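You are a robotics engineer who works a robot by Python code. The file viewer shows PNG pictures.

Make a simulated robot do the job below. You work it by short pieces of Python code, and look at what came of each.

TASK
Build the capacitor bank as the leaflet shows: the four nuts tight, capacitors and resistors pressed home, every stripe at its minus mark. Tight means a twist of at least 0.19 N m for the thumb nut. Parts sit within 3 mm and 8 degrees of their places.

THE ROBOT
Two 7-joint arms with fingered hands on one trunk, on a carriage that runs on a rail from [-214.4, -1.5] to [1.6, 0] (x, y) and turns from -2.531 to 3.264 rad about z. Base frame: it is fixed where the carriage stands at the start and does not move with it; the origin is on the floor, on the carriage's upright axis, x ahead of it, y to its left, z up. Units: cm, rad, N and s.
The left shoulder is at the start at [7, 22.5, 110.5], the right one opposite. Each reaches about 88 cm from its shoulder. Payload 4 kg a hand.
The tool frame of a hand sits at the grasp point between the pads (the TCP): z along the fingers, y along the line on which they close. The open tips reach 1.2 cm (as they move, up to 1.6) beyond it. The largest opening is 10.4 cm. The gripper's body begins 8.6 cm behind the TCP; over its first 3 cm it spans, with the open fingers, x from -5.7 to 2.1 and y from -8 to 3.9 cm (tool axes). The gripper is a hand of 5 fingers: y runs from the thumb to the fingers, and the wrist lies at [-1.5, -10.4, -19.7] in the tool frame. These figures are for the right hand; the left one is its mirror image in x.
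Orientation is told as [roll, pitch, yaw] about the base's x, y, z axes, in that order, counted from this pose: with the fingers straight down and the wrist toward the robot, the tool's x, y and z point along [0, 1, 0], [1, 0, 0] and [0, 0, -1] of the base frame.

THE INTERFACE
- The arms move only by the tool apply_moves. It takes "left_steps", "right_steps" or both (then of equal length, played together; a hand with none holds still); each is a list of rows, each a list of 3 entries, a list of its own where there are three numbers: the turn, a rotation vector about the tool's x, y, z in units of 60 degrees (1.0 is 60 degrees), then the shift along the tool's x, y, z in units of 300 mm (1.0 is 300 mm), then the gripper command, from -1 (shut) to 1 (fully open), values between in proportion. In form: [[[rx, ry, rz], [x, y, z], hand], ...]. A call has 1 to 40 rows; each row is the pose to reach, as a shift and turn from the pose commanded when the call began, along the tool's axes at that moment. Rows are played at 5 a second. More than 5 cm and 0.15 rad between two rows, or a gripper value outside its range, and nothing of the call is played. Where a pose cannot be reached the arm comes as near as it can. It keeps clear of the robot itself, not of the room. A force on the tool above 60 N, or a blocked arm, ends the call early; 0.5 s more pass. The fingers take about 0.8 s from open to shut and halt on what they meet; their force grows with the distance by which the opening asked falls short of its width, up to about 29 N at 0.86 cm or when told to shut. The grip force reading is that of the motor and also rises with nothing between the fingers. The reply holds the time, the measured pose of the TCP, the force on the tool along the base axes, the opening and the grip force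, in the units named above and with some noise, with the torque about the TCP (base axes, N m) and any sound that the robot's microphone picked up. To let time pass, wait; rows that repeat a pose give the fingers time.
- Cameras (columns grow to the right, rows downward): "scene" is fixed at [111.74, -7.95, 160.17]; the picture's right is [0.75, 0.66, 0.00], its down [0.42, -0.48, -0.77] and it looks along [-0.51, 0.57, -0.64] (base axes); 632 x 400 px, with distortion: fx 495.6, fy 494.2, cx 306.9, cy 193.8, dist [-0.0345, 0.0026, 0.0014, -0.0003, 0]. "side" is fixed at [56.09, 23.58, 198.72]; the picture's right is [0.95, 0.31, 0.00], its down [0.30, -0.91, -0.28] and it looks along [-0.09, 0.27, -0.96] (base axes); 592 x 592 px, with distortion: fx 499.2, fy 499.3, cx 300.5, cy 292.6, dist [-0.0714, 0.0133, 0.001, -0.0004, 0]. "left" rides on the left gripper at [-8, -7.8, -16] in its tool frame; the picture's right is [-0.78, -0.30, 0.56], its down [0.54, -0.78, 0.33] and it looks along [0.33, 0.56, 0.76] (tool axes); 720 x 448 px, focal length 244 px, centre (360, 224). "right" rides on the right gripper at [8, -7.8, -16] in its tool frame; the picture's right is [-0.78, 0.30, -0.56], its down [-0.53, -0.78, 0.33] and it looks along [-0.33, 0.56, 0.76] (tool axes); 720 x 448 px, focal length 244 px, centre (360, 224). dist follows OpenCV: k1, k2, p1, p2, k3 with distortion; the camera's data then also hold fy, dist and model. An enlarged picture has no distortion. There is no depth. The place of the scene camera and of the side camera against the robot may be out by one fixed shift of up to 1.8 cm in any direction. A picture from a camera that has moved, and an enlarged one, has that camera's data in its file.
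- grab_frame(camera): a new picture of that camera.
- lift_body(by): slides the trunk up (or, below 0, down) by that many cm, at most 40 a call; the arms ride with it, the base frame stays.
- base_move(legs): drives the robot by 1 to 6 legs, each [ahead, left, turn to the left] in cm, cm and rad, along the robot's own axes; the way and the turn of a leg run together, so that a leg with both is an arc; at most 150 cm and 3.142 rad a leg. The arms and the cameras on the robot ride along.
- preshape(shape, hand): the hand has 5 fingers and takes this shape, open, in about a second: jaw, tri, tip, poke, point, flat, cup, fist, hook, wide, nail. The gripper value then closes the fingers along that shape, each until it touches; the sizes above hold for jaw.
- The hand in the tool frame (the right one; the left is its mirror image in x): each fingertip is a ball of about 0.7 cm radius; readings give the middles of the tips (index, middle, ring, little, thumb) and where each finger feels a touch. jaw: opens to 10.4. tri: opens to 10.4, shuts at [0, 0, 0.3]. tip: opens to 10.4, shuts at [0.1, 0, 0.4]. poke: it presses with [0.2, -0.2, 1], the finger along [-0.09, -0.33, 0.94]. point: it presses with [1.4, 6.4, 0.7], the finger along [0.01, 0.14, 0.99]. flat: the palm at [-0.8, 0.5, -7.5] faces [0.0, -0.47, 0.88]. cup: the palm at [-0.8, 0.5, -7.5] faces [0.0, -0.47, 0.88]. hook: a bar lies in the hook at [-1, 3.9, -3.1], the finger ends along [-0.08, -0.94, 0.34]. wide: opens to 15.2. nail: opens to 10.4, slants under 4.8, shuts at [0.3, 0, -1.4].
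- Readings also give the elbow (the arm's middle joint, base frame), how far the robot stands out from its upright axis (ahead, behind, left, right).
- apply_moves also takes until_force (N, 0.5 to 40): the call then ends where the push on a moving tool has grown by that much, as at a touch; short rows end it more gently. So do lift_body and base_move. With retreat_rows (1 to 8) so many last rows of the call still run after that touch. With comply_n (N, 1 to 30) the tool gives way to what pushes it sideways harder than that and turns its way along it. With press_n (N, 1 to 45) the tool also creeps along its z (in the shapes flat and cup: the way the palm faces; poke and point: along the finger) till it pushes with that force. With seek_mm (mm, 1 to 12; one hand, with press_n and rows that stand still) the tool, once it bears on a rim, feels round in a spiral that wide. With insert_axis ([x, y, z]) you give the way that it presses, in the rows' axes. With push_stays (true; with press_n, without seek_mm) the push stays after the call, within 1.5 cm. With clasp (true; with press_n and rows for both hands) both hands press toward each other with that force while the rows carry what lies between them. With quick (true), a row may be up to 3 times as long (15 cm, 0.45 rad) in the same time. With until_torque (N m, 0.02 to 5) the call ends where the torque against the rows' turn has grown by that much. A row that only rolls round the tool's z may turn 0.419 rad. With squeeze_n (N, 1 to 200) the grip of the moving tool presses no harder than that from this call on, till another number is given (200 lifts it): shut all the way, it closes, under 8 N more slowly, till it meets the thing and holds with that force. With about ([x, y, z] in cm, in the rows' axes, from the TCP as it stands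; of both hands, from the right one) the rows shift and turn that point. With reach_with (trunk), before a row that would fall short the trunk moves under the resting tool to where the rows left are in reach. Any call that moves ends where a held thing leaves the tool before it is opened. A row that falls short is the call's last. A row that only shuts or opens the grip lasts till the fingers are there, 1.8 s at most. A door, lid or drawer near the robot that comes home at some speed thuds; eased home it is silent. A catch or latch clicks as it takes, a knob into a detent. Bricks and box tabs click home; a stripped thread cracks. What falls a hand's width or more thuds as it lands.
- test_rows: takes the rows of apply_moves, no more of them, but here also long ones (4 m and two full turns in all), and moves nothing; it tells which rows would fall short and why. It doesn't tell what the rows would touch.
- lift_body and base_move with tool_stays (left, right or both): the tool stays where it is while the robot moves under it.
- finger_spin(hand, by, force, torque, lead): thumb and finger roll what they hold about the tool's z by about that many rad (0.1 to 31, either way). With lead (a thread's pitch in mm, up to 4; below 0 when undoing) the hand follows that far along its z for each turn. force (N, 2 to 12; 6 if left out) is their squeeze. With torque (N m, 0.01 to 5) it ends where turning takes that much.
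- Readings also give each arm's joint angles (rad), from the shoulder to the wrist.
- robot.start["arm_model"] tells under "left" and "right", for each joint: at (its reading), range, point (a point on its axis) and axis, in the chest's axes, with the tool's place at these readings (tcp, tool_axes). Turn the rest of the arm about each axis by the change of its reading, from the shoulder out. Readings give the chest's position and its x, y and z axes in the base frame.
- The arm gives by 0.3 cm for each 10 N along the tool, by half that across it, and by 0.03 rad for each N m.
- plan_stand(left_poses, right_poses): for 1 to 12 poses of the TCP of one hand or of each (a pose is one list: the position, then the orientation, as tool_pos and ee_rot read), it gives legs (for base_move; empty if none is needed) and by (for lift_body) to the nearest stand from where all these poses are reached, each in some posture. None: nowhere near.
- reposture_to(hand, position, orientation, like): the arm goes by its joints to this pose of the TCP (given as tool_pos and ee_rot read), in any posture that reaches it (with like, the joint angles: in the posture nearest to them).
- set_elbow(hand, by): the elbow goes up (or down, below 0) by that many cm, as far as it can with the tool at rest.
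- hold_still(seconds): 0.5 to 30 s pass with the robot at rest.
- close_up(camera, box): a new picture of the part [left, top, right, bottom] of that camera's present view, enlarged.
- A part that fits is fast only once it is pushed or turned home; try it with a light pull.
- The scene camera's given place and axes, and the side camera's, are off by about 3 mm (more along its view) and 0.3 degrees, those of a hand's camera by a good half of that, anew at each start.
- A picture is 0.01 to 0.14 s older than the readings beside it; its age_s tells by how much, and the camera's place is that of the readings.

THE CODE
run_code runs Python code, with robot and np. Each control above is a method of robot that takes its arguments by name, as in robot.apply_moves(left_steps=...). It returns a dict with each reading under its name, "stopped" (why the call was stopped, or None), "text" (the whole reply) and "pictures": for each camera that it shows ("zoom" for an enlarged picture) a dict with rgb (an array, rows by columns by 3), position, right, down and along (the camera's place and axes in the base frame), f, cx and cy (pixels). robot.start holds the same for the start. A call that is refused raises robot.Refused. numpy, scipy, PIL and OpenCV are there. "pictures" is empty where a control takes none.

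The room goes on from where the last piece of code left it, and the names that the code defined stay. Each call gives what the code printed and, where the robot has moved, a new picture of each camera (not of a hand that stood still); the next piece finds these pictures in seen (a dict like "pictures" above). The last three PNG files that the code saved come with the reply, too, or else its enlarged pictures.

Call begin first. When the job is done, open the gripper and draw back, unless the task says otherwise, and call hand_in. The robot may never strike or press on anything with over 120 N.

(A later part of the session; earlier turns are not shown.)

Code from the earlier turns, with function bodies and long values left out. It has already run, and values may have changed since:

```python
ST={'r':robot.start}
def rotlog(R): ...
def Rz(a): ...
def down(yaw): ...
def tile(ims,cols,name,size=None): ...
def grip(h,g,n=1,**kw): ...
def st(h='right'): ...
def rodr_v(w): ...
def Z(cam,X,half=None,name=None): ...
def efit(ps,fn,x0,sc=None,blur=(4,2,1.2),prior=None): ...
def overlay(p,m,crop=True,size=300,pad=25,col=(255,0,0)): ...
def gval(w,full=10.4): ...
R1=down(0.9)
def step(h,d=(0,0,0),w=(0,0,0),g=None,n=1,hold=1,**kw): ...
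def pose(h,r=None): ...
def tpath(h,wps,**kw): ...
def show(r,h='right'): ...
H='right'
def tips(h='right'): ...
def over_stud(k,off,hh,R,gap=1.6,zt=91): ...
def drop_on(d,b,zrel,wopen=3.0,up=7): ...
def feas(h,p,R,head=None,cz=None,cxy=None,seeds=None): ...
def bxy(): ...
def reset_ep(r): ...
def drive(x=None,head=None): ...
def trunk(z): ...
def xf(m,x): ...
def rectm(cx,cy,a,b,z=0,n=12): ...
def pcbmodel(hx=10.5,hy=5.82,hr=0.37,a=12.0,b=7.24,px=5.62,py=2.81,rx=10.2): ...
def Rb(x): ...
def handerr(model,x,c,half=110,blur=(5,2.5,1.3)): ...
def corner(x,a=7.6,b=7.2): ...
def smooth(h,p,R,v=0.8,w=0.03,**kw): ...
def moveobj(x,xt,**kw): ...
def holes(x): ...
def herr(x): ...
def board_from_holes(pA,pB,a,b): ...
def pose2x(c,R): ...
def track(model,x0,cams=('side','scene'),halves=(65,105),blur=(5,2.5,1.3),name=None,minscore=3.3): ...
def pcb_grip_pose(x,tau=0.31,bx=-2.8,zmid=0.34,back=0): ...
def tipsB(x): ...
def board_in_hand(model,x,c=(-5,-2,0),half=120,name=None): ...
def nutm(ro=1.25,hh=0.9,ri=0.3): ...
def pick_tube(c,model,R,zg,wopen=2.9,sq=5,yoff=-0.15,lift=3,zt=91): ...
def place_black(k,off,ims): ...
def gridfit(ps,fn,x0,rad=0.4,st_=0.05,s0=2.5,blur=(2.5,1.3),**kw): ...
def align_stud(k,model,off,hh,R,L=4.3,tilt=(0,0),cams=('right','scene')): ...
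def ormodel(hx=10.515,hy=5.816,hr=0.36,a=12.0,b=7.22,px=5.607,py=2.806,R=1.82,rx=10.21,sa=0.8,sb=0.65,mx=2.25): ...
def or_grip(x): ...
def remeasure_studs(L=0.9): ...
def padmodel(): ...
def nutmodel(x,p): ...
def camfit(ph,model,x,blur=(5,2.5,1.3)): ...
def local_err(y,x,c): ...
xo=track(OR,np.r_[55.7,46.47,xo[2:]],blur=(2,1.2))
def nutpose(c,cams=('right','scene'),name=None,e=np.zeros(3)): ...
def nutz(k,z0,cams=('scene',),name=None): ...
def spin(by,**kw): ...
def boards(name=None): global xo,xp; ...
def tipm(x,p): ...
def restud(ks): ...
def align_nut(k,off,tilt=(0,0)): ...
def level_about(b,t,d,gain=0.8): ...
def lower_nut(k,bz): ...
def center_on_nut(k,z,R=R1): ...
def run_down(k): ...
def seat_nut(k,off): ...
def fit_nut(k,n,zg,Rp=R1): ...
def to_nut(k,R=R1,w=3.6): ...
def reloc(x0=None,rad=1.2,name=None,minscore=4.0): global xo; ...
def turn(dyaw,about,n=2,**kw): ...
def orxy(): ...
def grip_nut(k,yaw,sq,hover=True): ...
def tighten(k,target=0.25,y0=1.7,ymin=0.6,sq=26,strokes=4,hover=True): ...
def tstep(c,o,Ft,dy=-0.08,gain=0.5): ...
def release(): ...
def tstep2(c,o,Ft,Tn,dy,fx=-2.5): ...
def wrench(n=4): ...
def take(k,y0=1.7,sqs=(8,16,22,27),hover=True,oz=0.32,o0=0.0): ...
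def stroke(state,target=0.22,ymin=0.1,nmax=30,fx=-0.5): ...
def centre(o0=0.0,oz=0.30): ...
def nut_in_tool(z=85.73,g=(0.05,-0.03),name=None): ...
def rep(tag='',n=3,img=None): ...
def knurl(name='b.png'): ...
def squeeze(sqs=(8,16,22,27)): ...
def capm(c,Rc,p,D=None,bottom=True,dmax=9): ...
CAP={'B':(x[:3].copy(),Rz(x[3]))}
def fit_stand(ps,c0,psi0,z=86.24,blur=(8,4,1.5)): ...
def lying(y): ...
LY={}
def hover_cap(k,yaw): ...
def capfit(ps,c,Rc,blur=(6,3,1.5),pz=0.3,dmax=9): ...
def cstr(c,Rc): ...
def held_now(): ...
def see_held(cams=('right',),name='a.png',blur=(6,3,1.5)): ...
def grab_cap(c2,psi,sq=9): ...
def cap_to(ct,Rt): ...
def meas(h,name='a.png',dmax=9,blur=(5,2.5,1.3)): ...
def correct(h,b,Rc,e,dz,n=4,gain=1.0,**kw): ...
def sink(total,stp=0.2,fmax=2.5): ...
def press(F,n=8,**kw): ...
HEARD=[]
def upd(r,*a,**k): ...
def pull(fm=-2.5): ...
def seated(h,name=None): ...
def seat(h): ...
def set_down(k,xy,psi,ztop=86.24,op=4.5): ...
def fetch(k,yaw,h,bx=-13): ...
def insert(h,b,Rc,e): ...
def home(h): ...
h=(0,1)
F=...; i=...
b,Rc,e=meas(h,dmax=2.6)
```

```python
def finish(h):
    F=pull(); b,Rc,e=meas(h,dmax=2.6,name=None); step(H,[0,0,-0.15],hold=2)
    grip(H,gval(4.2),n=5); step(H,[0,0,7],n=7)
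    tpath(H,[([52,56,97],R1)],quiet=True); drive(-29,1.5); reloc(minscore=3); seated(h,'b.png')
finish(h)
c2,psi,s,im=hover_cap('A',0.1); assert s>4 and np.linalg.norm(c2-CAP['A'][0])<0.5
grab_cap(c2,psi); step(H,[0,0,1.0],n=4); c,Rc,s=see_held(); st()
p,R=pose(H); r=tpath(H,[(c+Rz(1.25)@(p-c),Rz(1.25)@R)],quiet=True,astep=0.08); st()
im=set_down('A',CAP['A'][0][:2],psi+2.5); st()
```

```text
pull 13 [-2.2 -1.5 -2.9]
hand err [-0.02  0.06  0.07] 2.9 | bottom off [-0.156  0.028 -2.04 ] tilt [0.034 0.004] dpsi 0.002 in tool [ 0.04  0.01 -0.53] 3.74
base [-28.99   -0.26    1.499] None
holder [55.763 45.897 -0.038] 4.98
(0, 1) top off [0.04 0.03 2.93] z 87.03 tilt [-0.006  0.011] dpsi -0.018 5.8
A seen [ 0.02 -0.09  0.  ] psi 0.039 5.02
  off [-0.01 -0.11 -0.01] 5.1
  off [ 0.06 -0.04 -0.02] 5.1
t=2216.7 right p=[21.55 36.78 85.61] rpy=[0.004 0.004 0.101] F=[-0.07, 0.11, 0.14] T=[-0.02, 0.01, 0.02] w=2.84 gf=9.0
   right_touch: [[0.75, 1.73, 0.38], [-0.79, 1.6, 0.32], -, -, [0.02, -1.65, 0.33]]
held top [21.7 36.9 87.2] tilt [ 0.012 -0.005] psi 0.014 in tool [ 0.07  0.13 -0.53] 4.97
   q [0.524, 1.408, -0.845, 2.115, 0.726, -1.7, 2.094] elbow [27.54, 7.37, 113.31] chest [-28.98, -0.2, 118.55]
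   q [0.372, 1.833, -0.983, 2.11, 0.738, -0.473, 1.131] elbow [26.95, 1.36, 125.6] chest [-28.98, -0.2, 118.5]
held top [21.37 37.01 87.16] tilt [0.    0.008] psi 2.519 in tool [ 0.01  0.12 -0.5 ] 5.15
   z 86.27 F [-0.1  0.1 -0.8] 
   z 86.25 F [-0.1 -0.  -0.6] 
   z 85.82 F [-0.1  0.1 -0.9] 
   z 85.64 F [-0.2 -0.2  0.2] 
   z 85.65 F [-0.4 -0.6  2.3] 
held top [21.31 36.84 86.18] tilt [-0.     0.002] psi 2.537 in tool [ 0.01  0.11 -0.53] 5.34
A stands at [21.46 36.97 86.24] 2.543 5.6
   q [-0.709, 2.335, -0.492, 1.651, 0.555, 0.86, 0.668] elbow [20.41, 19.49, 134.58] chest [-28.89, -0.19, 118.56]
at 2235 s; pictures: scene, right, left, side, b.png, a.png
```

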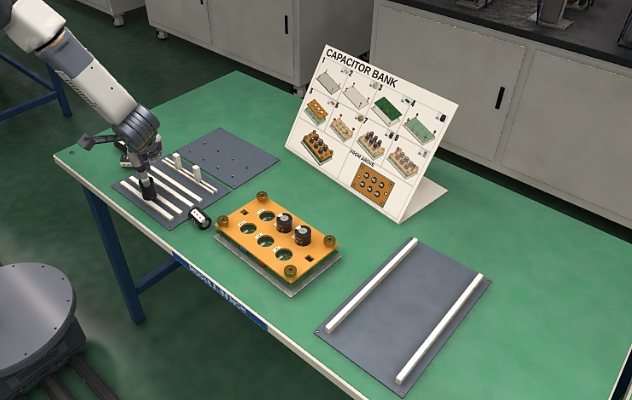

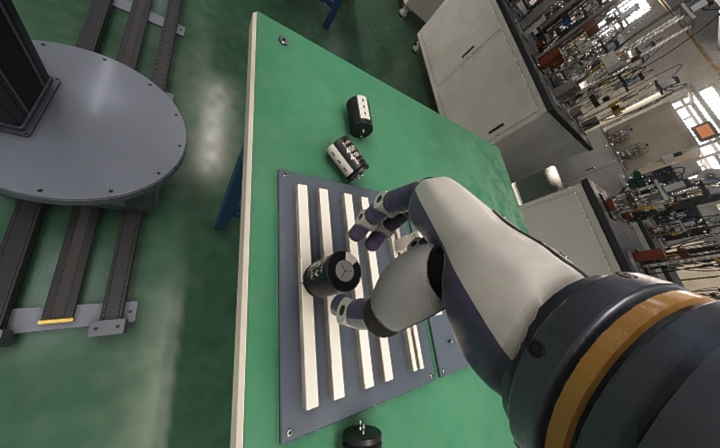

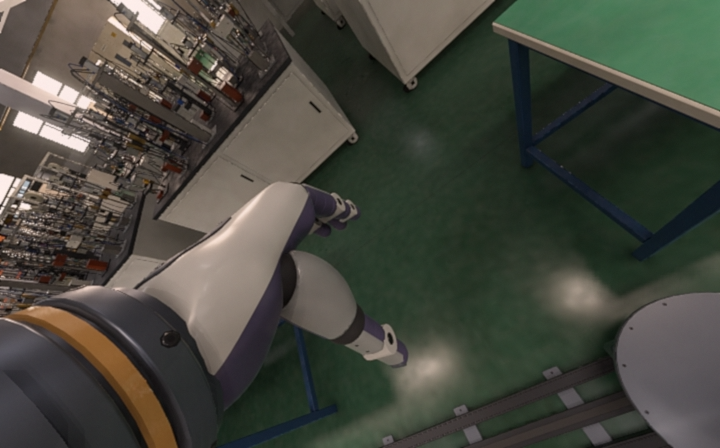

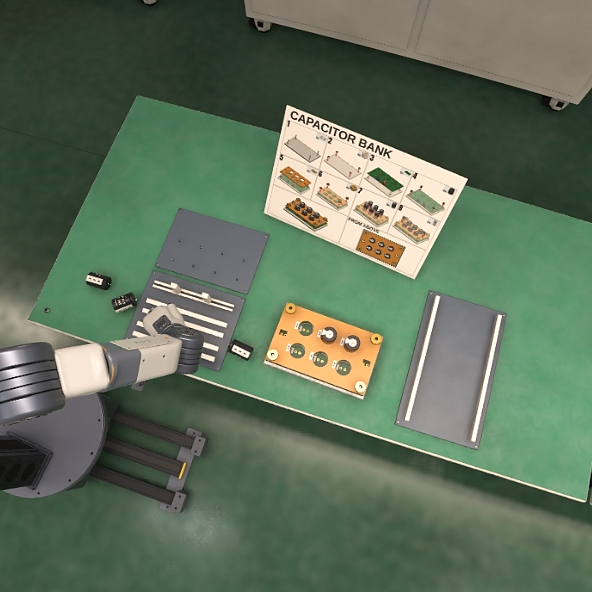

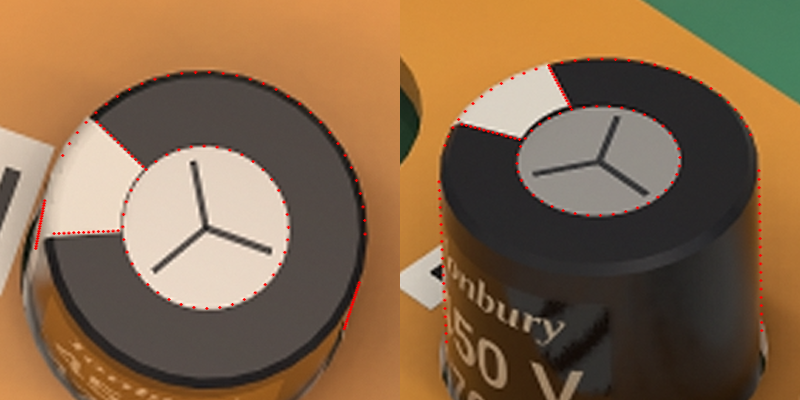

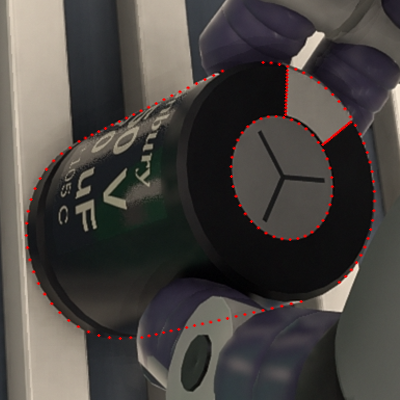

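```python
step(H,[0,0,5],n=5)
p=pose(H)[0]
for y in (2.0,1.4,0.9,0.4):
    tpath(H,[(p,down(y))],quiet=True); st()
```

```text
q [-0.332, 2.349, -0.667, 1.937, 0.764, 0.454, 0.984] elbow [19.84, 12.49, 139.73] chest [-28.93, -0.23, 118.36]
   q [0.113, 2.089, -0.724, 2.159, 0.937, -0.311, 1.112] elbow [24.27, 2.94, 134.32] chest [-28.95, -0.22, 118.36]
   q [0.25, 1.909, -0.672, 2.26, 0.81, -0.909, 1.576] elbow [26.31, 1.99, 128.6] chest [-28.92, -0.23, 118.36]
   q [0.234, 1.616, -0.456, 2.239, 0.834, -1.525, 1.845] elbow [28.07, 4.05, 119.45] chest [-28.94, -0.25, 118.36]
at 2244 s; pictures: scene, right, side
```

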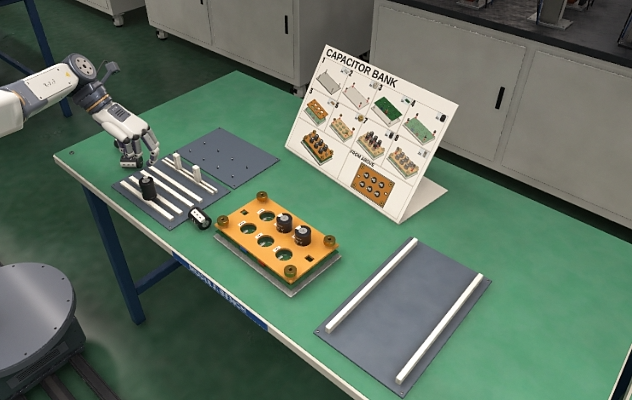

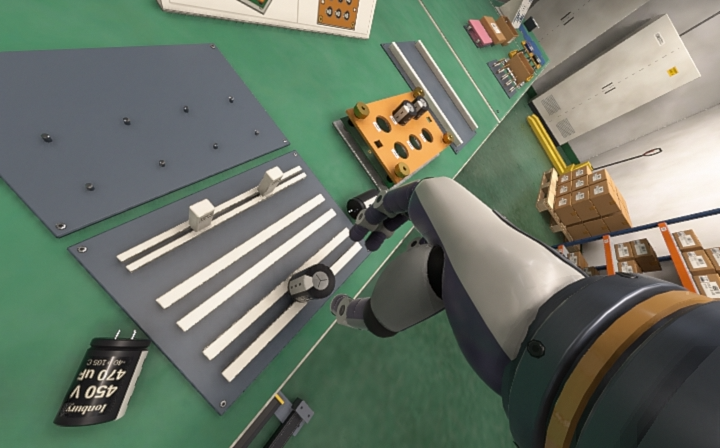

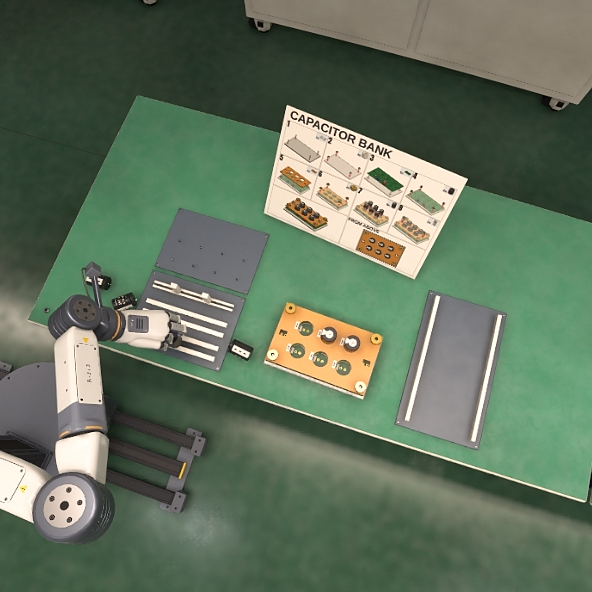

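```python
def sink2(total,stp=0.2,fmax=1.5,bias=(0,0)):
    F=np.zeros(3)
    for i in range(int(round(total/stp))):
        lat=np.where(np.abs(F[:2])>0.6,np.clip(0.035*F[:2],-0.08,0.08),0)+np.array(bias)
        r=step(H,[*lat,-stp],n=2,hold=3); F=np.array(r.get('right_mean force',r['right_contact_force']))
        print('   z %.2f F'%pose(H)[0][2],F.round(1))
        if F[2]>fmax or np.linalg.norm(F[:2])>4 or r['stopped']: break
    return F
def dps(Rc): return (np.arctan2(Rc[1,0],Rc[0,0])-xo[5])%(2*np.pi)-np.pi
def insert(h,b,Rc,e):
    hc,Rt=seat(h); hole=hc[:2]+[-0.03,0.035]
    for i in range(3):
        if np.linalg.norm(b[:2]-hole)<0.06: break
        correct(h,b+np.r_[hc[:2]-hole,0],Rc,e,0.2,n=2,gain=0.7); b,Rc,e=meas(h,name=None)
    F=sink2(b[2]-84.1+0.9); b,Rc,e=meas(h,dmax=3.4)
    if b[2]>83.55: raise RuntimeError('on the rim')
    for k in range(3):
        for i in range(3):
            d=hc[:2]+[-0.04,0.02]-(b[:2]+Rc[:2,2]*1.5)   # judged at the holder's level
            if np.linalg.norm(d)<0.08 and abs(dps(Rc))<0.025: break
            step(H,np.r_[0.8*d,0],w=[0,0,-0.8*dps(Rc)],n=2,hold=2); b,Rc,e=meas(h,dmax=3.3,name=None)
        F=sink2(1.2,stp=0.15); b,Rc,e=meas(h,dmax=2.9)
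        if b[2]<82.7 and np.linalg.norm(b[:2]-hc[:2]-[-0.05,0])<0.13 and abs(dps(Rc))<0.04: return b,Rc,e
        step(H,[0,0,0.5],n=3,hold=2); b,Rc,e=meas(h,dmax=3.3,name=None)
    raise RuntimeError('check')
def home(h):
    grip(H,-1,n=3,squeeze_n=22); n0=len(HEARD); press(15,n=20); b,Rc,e=meas(h,dmax=2.6)
    if len(HEARD)==n0 or b[2]>82.17: raise RuntimeError('no snap')
h=(-1,1); b,Rc,e=fetch('A',0.38,h); b,Rc,e=insert(h,b,Rc,e)
```

```text
A seen [-0.08 -0.14  0.  ] psi 2.558 5.57
  off [-0.03 -0.1   0.02] 5.2
  off [-0.1   0.03  0.03] 5.1
  off [-0.01 -0.    0.04] 5.2
t=2253.2 right p=[21.58 36.81 85.77] rpy=[-0.004 -0.001  0.382] F=[-0.16, 0.05, 0.16] T=[-0.02, 0.0, 0.02] w=2.79 gf=8.0
   right_touch: [[0.66, 1.63, 0.42], [-0.65, 1.64, 0.43], -, -, [-0.01, -1.65, 0.28]]
load [-0.23 -0.17 -0.66]
held top [21.64 36.83 94.76] tilt [0.    0.015] psi 2.557 in tool [-0.01  0.13 -0.43] 4.73
holder [55.764 45.897 -0.038] 5.11
base [-12.83    0.      1.499] None
held top [50.26 48.82 93.37] tilt [0.001 0.004] psi 3.102 in tool [-0.02  0.14 -0.39] 5.31
hand err [ 0.04 -0.02 -0.06] 3.0 | bottom off [-0.143  0.041  1.344] tilt [-0.008  0.012] dpsi -0.010 in tool [-0.03  0.13 -0.4 ] 4.04
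hand err [-0.09  0.07  0.  ] 2.8 | bottom off [ 0.02  -0.039  0.392] tilt [-0.004 -0.005] dpsi 0.023 in tool [-0.03  0.11 -0.46] 3.93
hand err [ 0.03  0.03 -0.02] 2.8 | bottom off [0.02  0.109 0.182] tilt [-0.017 -0.016] dpsi -0.010 in tool [-0.02  0.07 -0.41] 3.94
hand err [ 0.06  0.06 -0.01] 2.8 | bottom off [0.003 0.08  0.19 ] tilt [ 0.001 -0.002] dpsi -0.001 in tool [-0.02  0.06 -0.41] 3.91
   z 88.69 F [ 0.3  0.  -0.5]
   z 88.33 F [ 0.2 -0.2 -0.5]
   z 88.31 F [ 0.4  0.4 -0.7]
   z 88.01 F [ 0.  -0.1 -0.6]
   z 88.00 F [-0.   0.1 -0.4]
hand err [-0.12  0.05 -0.08] 2.8 | bottom off [-0.182 -0.039 -0.802] tilt [0.05  0.012] dpsi -0.003 in tool [-0.09  0.07 -0.37] 3.73
   z 87.69 F [ 0.2  0.5 -0.9]
   z 87.69 F [-0.1 -0.  -0.6]
   z 87.40 F [ 0.1  0.4 -0.7]
   z 87.40 F [ 0.5  0.5 -0.2]
   z 87.40 F [1.6 0.9 1.4]
   z 87.15 F [1.2 0.4 5. ]
hand err [-0.14  0.07  0.04] 2.6 | bottom off [-0.344 -0.038 -1.406] tilt [0.083 0.031] dpsi -0.007 in tool [ 0.01  0.1  -0.46] 3.87
hand err [-0.04  0.08 -0.07] 2.7 | bottom off [-0.263 -0.022 -1.237] tilt [0.072 0.022] dpsi -0.009 in tool [-0.02  0.1  -0.38] 3.77
hand err [-0.02  0.07 -0.03] 2.8 | bottom off [-0.253 -0.014 -1.175] tilt [0.075 0.018] dpsi -0.005 in tool [-0.02  0.1  -0.4 ] 3.76
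hand err [-0.01 -0.07  0.07] 2.8 | bottom off [-0.157  0.009 -1.243] tilt [ 0.086 -0.008] dpsi 0.027 in tool [-0.09  0.   -0.39] 3.82
hand err [-0.09  0.13 -0.01] 2.8 | bottom off [-0.191  0.082 -1.177] tilt [ 0.085 -0.009] dpsi -0.002 in tool [-0.08  0.01 -0.37] 3.73
   z 87.50 F [ 0.  -0.4  1. ]
   z 87.25 F [-0.1  0.   2.2]
hand err [-0.1  -0.08  0.03] 2.7 | bottom off [-0.166  0.041 -1.432] tilt [ 0.072 -0.009] dpsi -0.009 in tool [-0.07 -0.01 -0.35] 3.75
at 2294 s; pictures: scene, right, left, side, a.png
```

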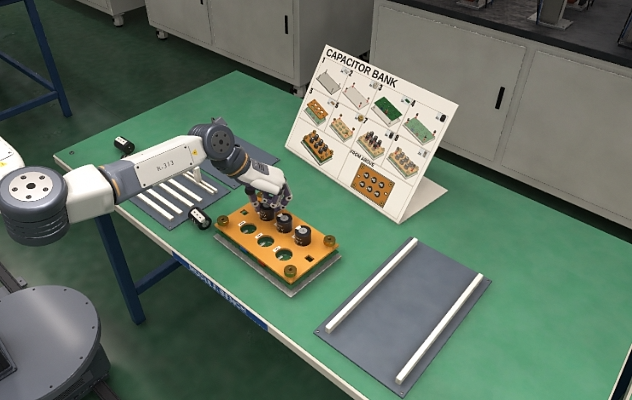

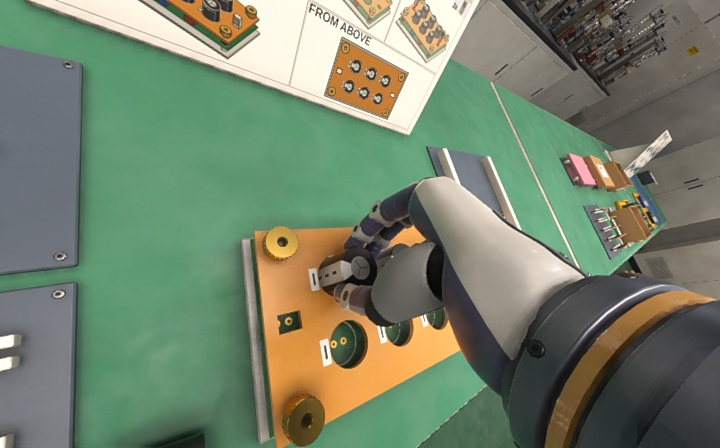

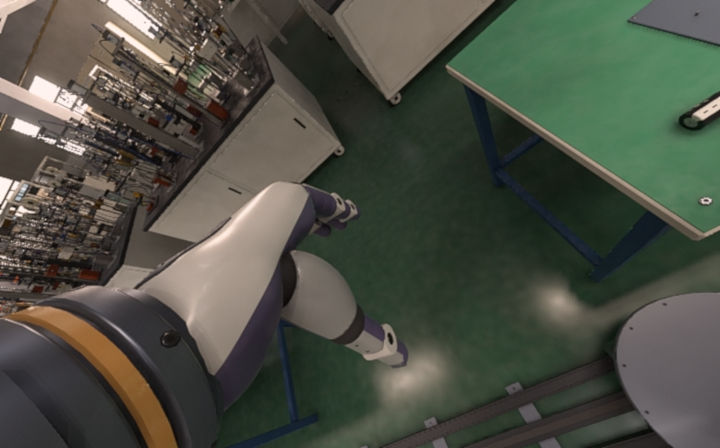

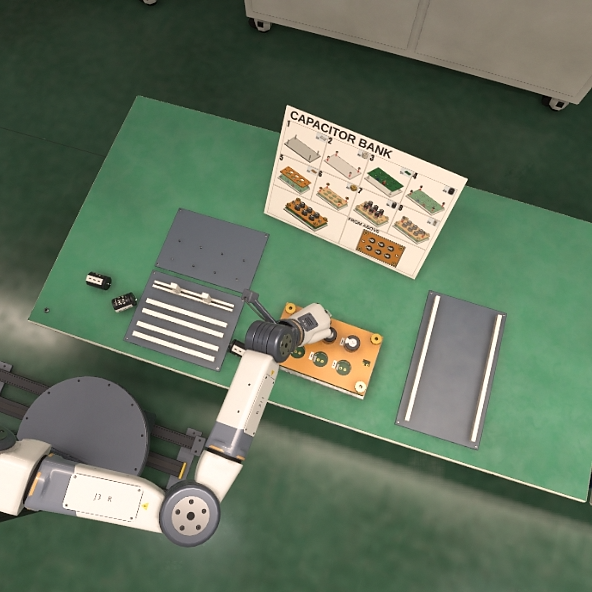

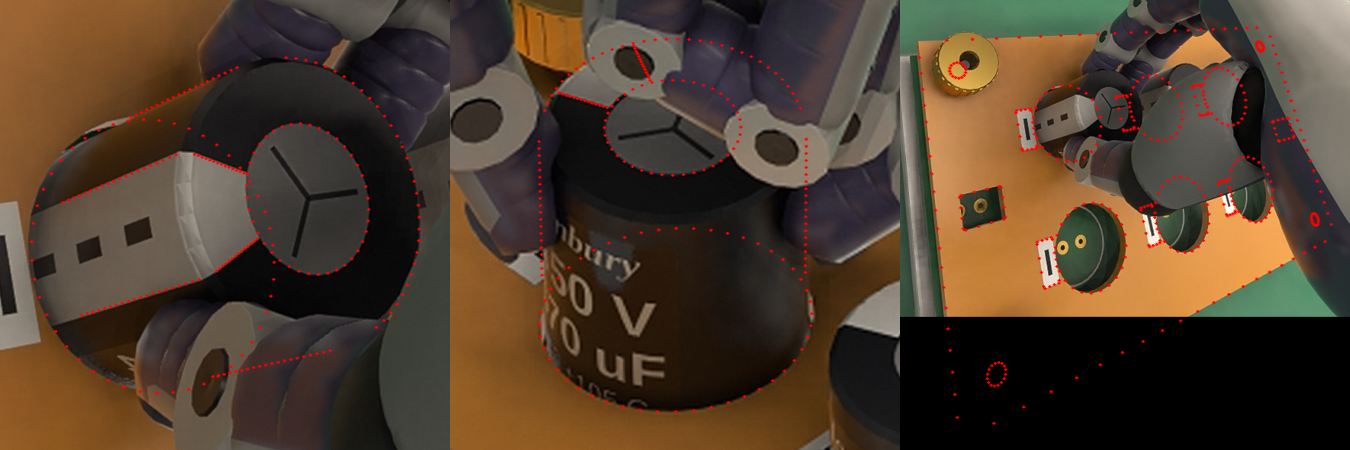

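```python
def topoff(h,b,Rc): return (b+Rc[:,2]*4.98-seat(h)[0])[:2]
def settle(h,b,Rc,e):
    for k in range(3):
        for i in range(4):
            d=-topoff(h,b,Rc); print('   top off',(-d).round(2))
            if np.linalg.norm(d)<0.08 and abs(dps(Rc))<0.025: break
            step(H,np.r_[0.7*d,0],w=[0,0,-0.7*dps(Rc)],n=2,hold=2); b,Rc,e=meas(h,dmax=3.3,name=None)
        F=sink2(1.2,stp=0.15); b,Rc,e=meas(h,dmax=2.9); d=topoff(h,b,Rc); print('   top off',d.round(2))
        if b[2]<82.72 and np.linalg.norm(d)<0.14 and abs(dps(Rc))<0.04: return b,Rc,e
        step(H,[0,0,0.5],n=3,hold=2); b,Rc,e=meas(h,dmax=3.3,name=None)
    raise RuntimeError('check')
step(H,[0,0,0.5],n=3,hold=2); b,Rc,e=meas(h,dmax=3.3,name=None); b,Rc,e=settle(h,b,Rc,e)
```

```text
hand err [0.04 0.1  0.  ] 2.8 | bottom off [-0.212  0.051 -1.055] tilt [ 0.081 -0.013] dpsi -0.014 in tool [-0.06 -0.03 -0.36] 3.78
   top off [ 0.19 -0.01]
hand err [-0.02  0.06 -0.01] 2.8 | bottom off [-0.3    0.015 -1.098] tilt [ 0.091 -0.004] dpsi -0.007 in tool [-0.07  0.05 -0.33] 3.74
   top off [ 0.15 -0.01]
hand err [-0.07  0.06 -0.06] 2.8 | bottom off [-0.291  0.011 -1.106] tilt [0.066 0.009] dpsi 0.011 in tool [-0.05  0.07 -0.31] 3.76
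   top off [0.04 0.06]
   z 87.69 F [2.8 0.8 0.3]
   z 87.36 F [ 1.2  0.5 -0.2]
   z 87.36 F [ 0.4 -0.1  1.9]
hand err [-0.07  0.09 -0.04] 2.7 | bottom off [-0.296 -0.005 -1.4  ] tilt [0.08  0.012] dpsi 0.002 in tool [-0.05  0.08 -0.35] 3.78
   top off [0.1  0.05]
at 2302 s; pictures: scene, side, a.png
```

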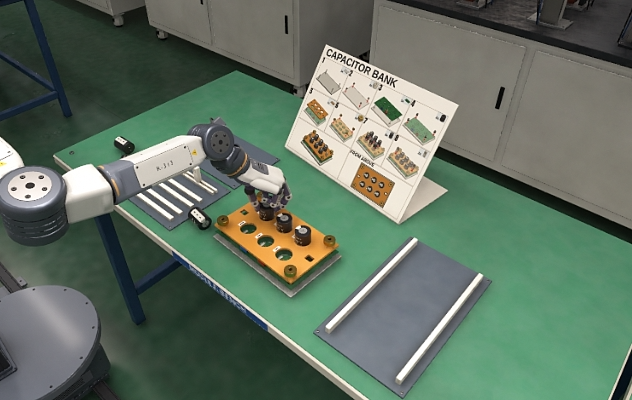

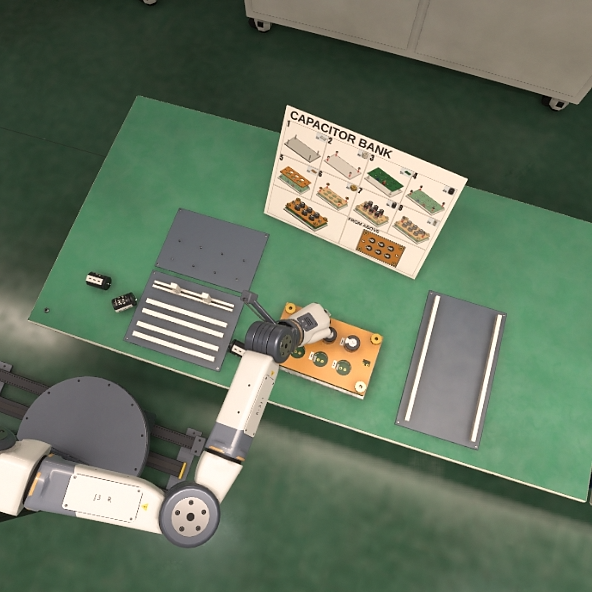

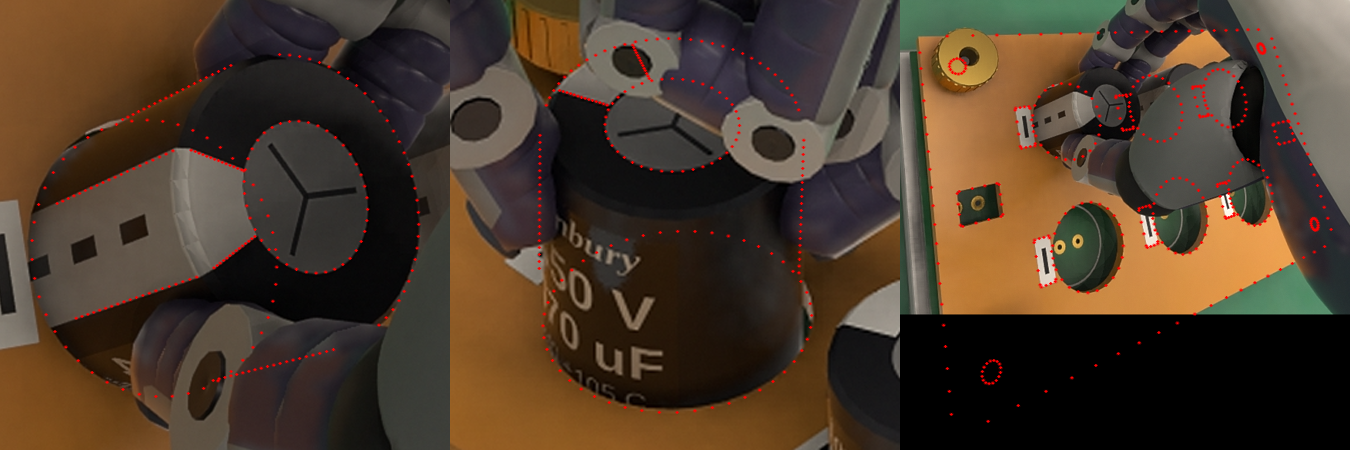

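```python
st(); show(ST['r']); print(tips())
step(H,[0,0,0.55],n=3,hold=2); b,Rc,e=meas(h,dmax=3.3,name=None)
def upright(h,b,Rc,e,gain=0.85):
    hc,Rt=seat(h); p,R=pose(H); top=b+Rc[:,2]*4.98; w=gain*rotlog(Rt@Rc.T); tt=np.r_[top[:2]+gain*(hc[:2]-top[:2]),top[2]]
    step(H,tt+rodr_v(w)@(p+e-top)-(p+e),w=w,n=3,hold=2); print('   F',wrench(2)[0].round(1)); return meas(h,dmax=3.3)
b,Rc,e=upright(h,b,Rc,e); print(topoff(h,b,Rc)); show(ST['r'])
```

```text
q [0.321, 1.309, -0.394, 1.51, 0.929, -0.979, 0.754] elbow [42.87, 7.67, 109.8] chest [-12.92, -0.05, 118.36]
t=2302.4 right p=[50.38 48.82 87.33] rpy=[0.027 0.013 0.932] F=[1.21, 0.5, 2.54] T=[0.03, -0.06, -0.01] w=1.99 gf=8.9
   right_touch: [[0.77, 1.47, 0.36], [-0.51, 1.61, 0.88], -, -, [0.14, -1.66, 0.41]]
[[ 0.76  1.67  0.4 ]
 [-0.88  1.75  0.29]
 [-2.47 -0.4  -6.65]
 [-3.69 -0.45 -7.12]
 [ 0.06 -1.95  0.42]]
hand err [-0.01  0.08  0.02] 2.8 | bottom off [-0.303  0.002 -0.973] tilt [0.085 0.007] dpsi 0.006 in tool [-0.04  0.07 -0.35] 3.74
   F [ 0.2  0.  -0.5]
hand err [-0.05  0.04 -0.02] 2.9 | bottom off [-0.18   0.121 -1.043] tilt [ 0.028 -0.008] dpsi -0.015 in tool [-0.07  0.08 -0.35] 3.78
[-0.039  0.079]
t=2306.6 right p=[50.22 48.91 87.71] rpy=[-0.024 -0.035  0.922] F=[-0.17, 0.34, -0.32] T=[-0.05, -0.03, -0.03] w=2.01 gf=9.1
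   right_touch: [[0.77, 1.53, 0.48], [-0.47, 1.56, 0.97], -, -, [0.11, -1.69, 0.36]]
at 2307 s; pictures: scene, right, side, a.png
```

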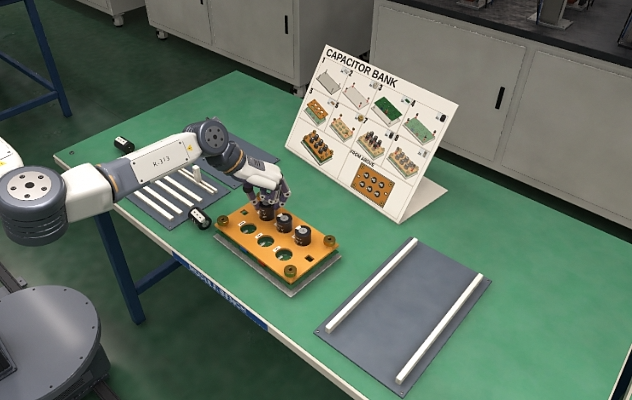

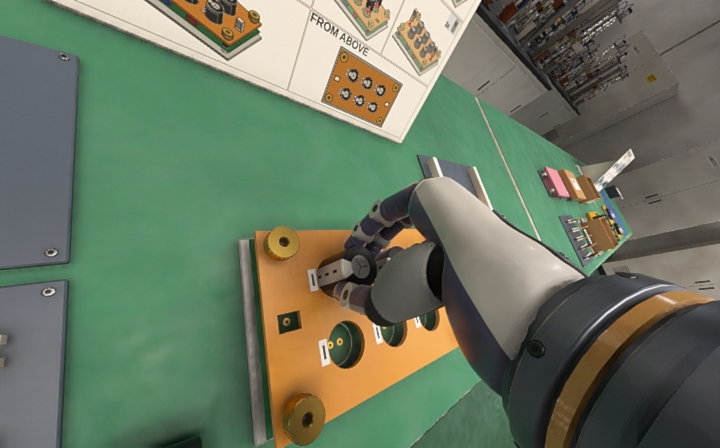

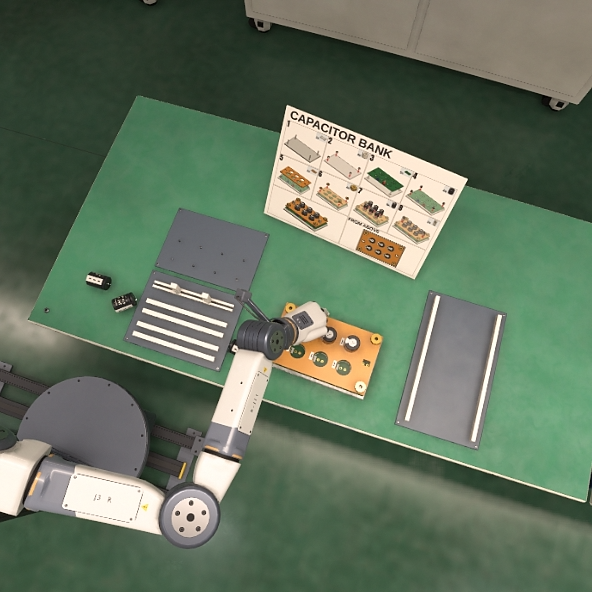

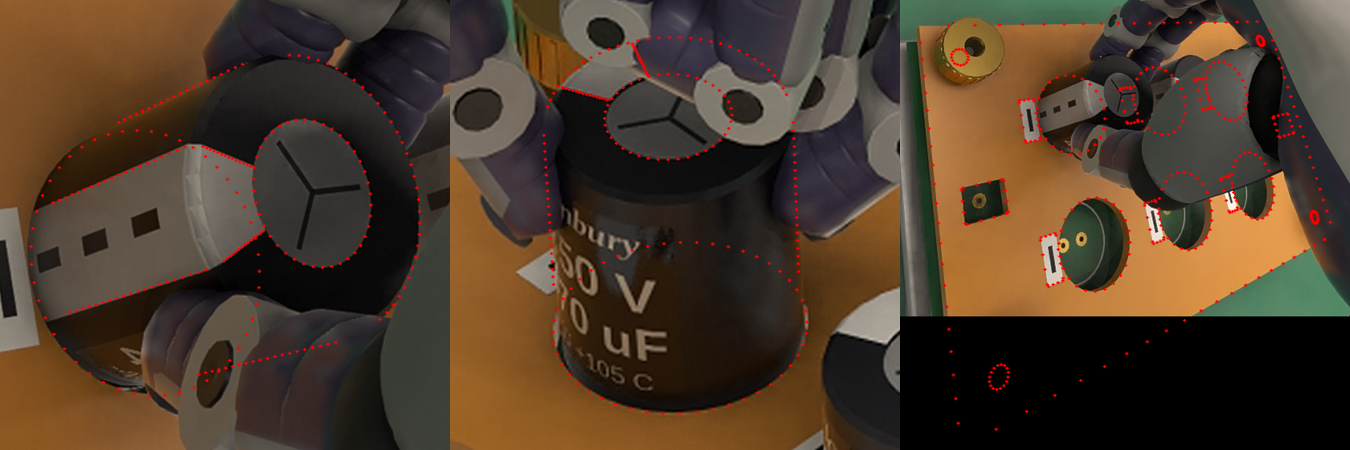

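```python
step(H,[0.07,-0.08,0],n=2,hold=2); b,Rc,e=meas(h,dmax=3.3,name=None); print(topoff(h,b,Rc))
F=sink2(1.2,stp=0.15); b,Rc,e=meas(h,dmax=2.9); print(topoff(h,b,Rc))
```

```text
hand err [-0.   -0.01 -0.02] 2.8 | bottom off [-0.189  0.087 -1.058] tilt [ 0.036 -0.027] dpsi -0.014 in tool [-0.07  0.01 -0.34] 3.93
[-0.01  -0.046]
   z 87.69 F [-0.2 -0.4 -0.4]
   z 87.41 F [ 0.  -0.3 -0.2]
   z 87.42 F [0.2 0.2 0.6]
   z 87.40 F [0.6 0.2 2. ]
hand err [-0.12  0.07 -0.13] 2.8 | bottom off [-0.123  0.012 -1.464] tilt [ 0.028 -0.016] dpsi -0.010 in tool [-0.06  0.03 -0.35] 3.84
[ 0.014 -0.068]
at 2313 s; pictures: scene, right, side, a.png
```

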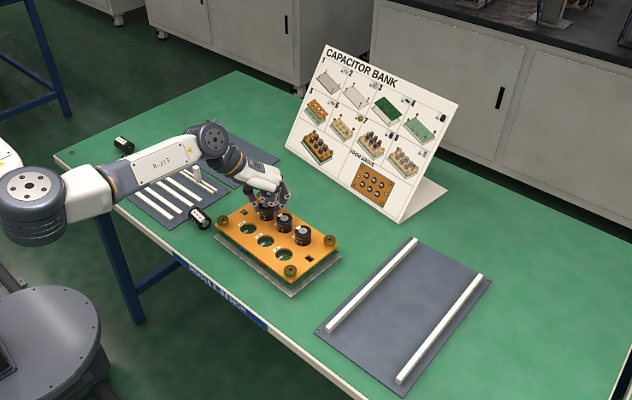

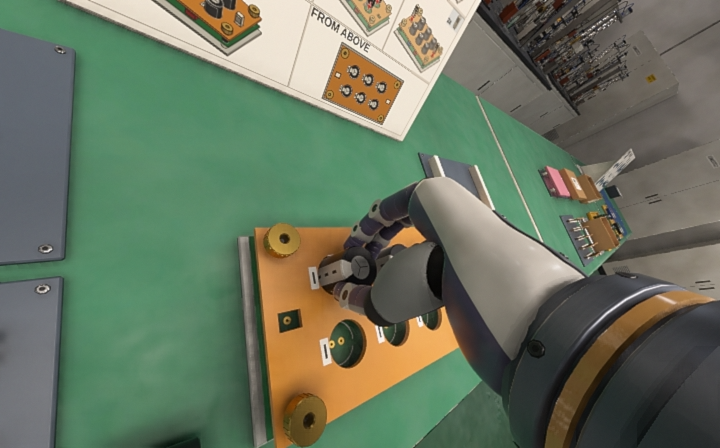

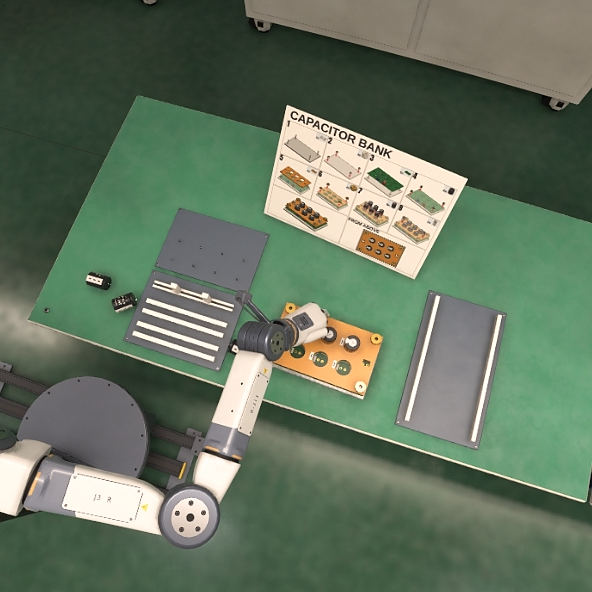

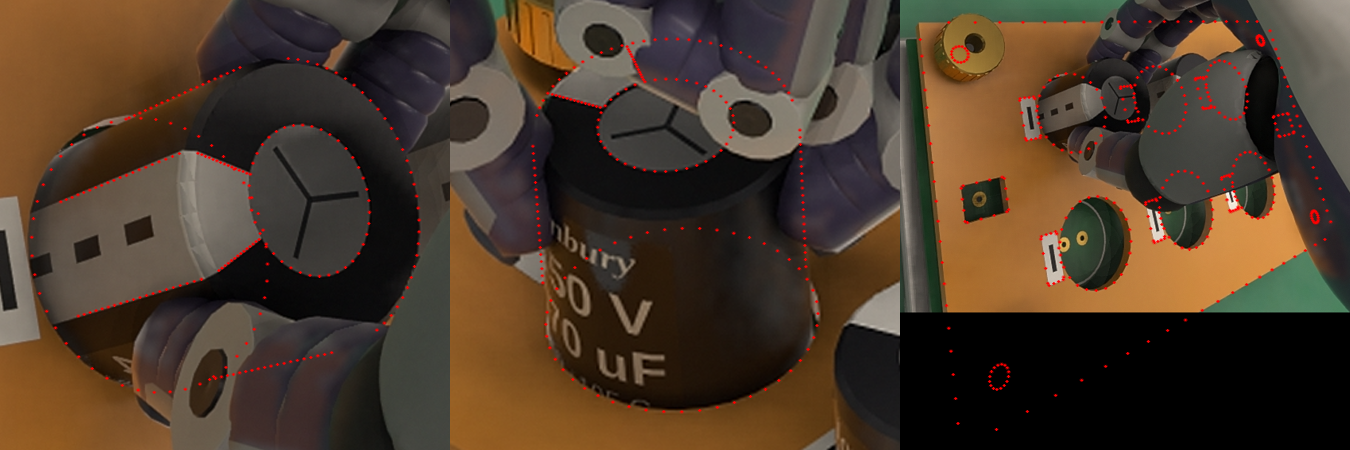

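```python
def home(h):
    grip(H,-1,n=3,squeeze_n=22); n0=len(HEARD); ax=(pose(H)[1].T@[0,0,-1.]).tolist(); press(15,n=20,insert_axis=ax); b,Rc,e=meas(h,dmax=2.6)
    if len(HEARD)==n0 or b[2]>82.17: raise RuntimeError('no snap')
home(h); finish(h)
```

```text
>> 2318.0 heard: snap
t=2318.0 right p=[50.14 48.79 86.62] rpy=[-0.025 -0.044  0.922] F=[0.06, -0.73, 11.89] T=[0.02, 0.0, 0.07] w=1.99 gf=21.9
   heard: snap | right_touch: [[0.77, 1.52, 0.4], [-0.6, 1.57, 0.99], -, -, [0.13, -1.75, 0.31]]
hand err [ 0.05  0.08 -0.11] 2.8 | bottom off [-0.17  -0.012 -2.072] tilt [0.028 0.01 ] dpsi -0.001 in tool [-0.05  0.11 -0.49] 3.66
pull 12 [ 0.   1.4 -2.9]
hand err [-0.01  0.05 -0.03] 2.6 | bottom off [-0.173 -0.002 -2.052] tilt [ 0.026 -0.001] dpsi 0.006 in tool [-0.07  0.09 -0.42] 3.71
base [-28.78   -0.19    1.497] None
holder [55.76  45.893 -0.038] 4.75
(-1, 1) top off [0.   0.01 2.92] z 87.02 tilt [0.002 0.008] dpsi -0.008 6.0
at 2336 s; pictures: scene, right, left, side, a.png, b.png
```

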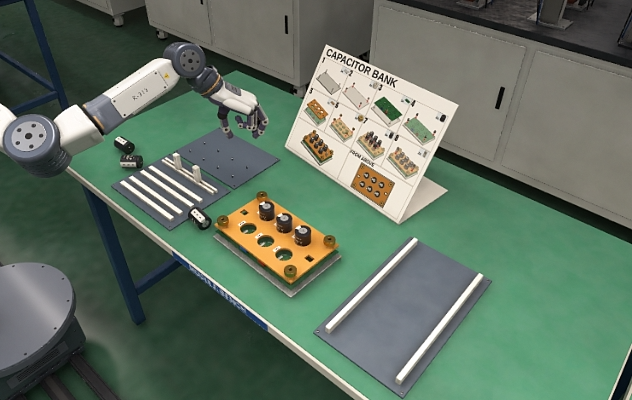

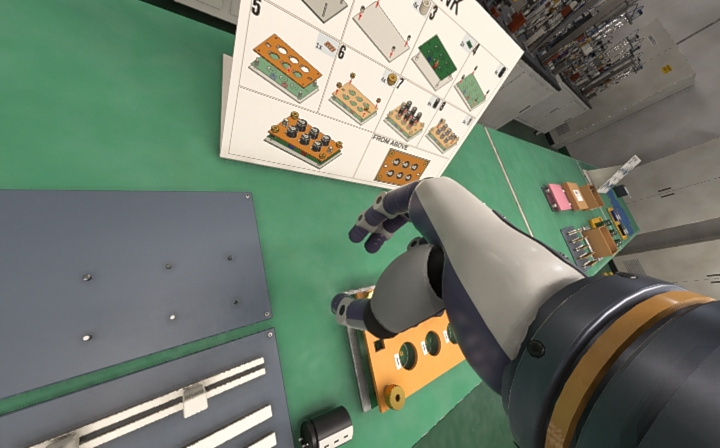

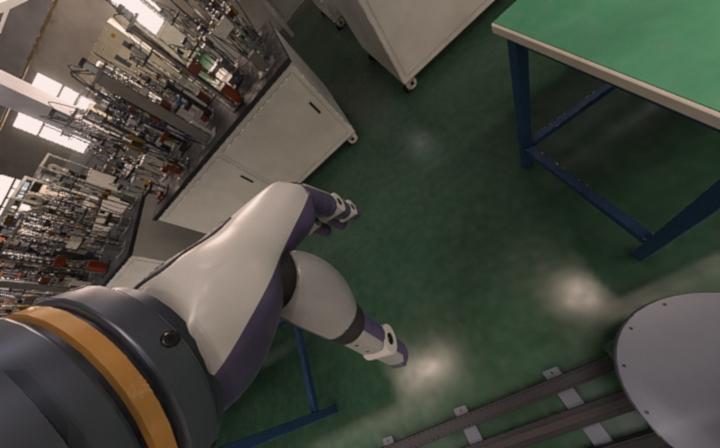

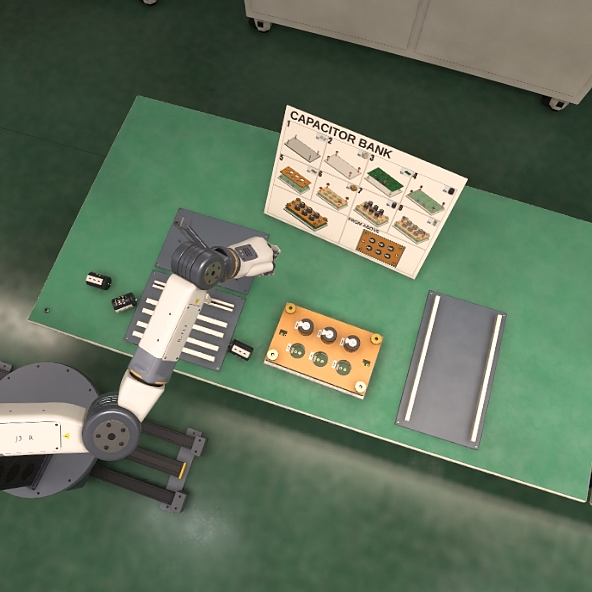

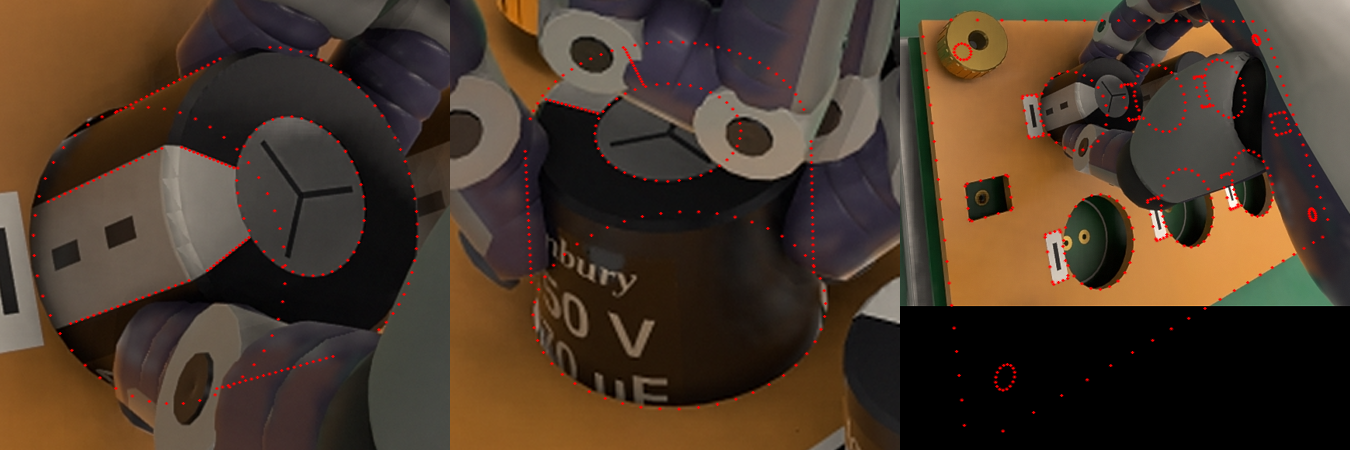

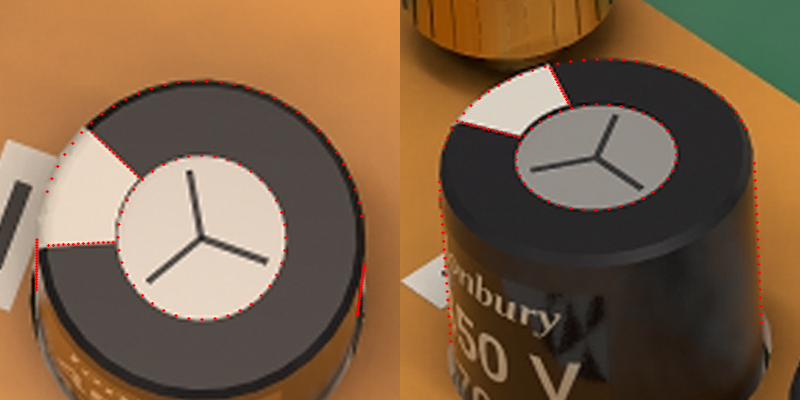

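```python
for bx in (-38,-46,-54):
    print(bx,[(lambda o:o and (o[0],o[1].tolist()))(feas(H,p,down(y),1.5,118.5,(bx,0))) for p,y in (([-4,44.8,82],1.6),([4.8,40.8,82],2.27),([16,43,85.6],1.6),([16,43,85.6],0.0),([16,43,85.6],2.5))])
tpath(H,[([45,52,98],R1)],quiet=True); drive(-45,1.5); st()
q3=Z('side',[2,43,82],40); q4=Z('scene',[2,43,82],30); ims=[]
for k in 'EF':
    f=lambda y,p:capm(*lying(y),p); y,s=efit([q3,q4],f,[*LY[k][:4],81.62],sc=[.1,.1,.03,.1,.1],blur=(6,3,1.5)); print(k,y,s); LY[k]=y; CAP[k]=lying(y); ims+=[overlay(q,f(y,q),size=350) for q in (q3,q4)]
tile(ims,4,'a.png')
```

```text
-38 [(0.4, [0.71, 1.3, -1.17, 2.12, 0.6, -0.88, 0.99]), (0.67, [0.69, 1.52, -1.18, 1.84, 1.86, -0.56, -0.74]), (0.73, [0.69, 1.62, -1.14, 1.78, 1.41, -0.49, 0.15]), (0.43, [1.39, 1.3, -1.75, 1.82, 0.86, -1.57, 2.15]), (0.78, [0.43, 1.39, -0.63, 1.38, 2.08, -1.1, -1.31])]
-46 [(0.53, [0.69, 1.43, -1.16, 1.98, 0.8, -0.66, 0.78]), (0.9, [-0.23, 1.18, 0.12, 1.61, 1.7, -1.04, -0.94]), (0.97, [0.72, 1.6, -1.15, 1.51, 1.86, -0.52, -0.36]), (0.59, [1.41, 1.36, -1.78, 1.64, 0.87, -1.42, 1.96]), (0.7, [0.76, 1.33, -0.91, 1.01, 2.16, -1.28, -1.55])]
-54 [(0.72, [0.67, 1.51, -1.15, 1.8, 1.13, -0.5, 0.41]), (0.83, [-0.06, 1.18, 0.07, 1.31, 1.78, -1.18, -1.18]), (1.05, [0.01, 1.25, 0.06, 1.16, 1.62, -0.96, -0.64]), (0.75, [1.42, 1.37, -1.79, 1.4, 0.92, -1.26, 1.77]), None]
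base [-44.94   -0.34    1.499] None
   q [0.84, 1.145, -0.372, 1.054, 0.892, -1.223, 0.262] elbow [8.9, 15.09, 109.72] chest [-44.94, -0.34, 118.49]
E [ 5.158 39.699 -2.439 -1.413 82.363] 3.481860028417732
F [-4.875 44.776 -3.119 -0.205 81.582] 5.519899076404265
at 2340 s; pictures: scene, right, left, side, a.png
```

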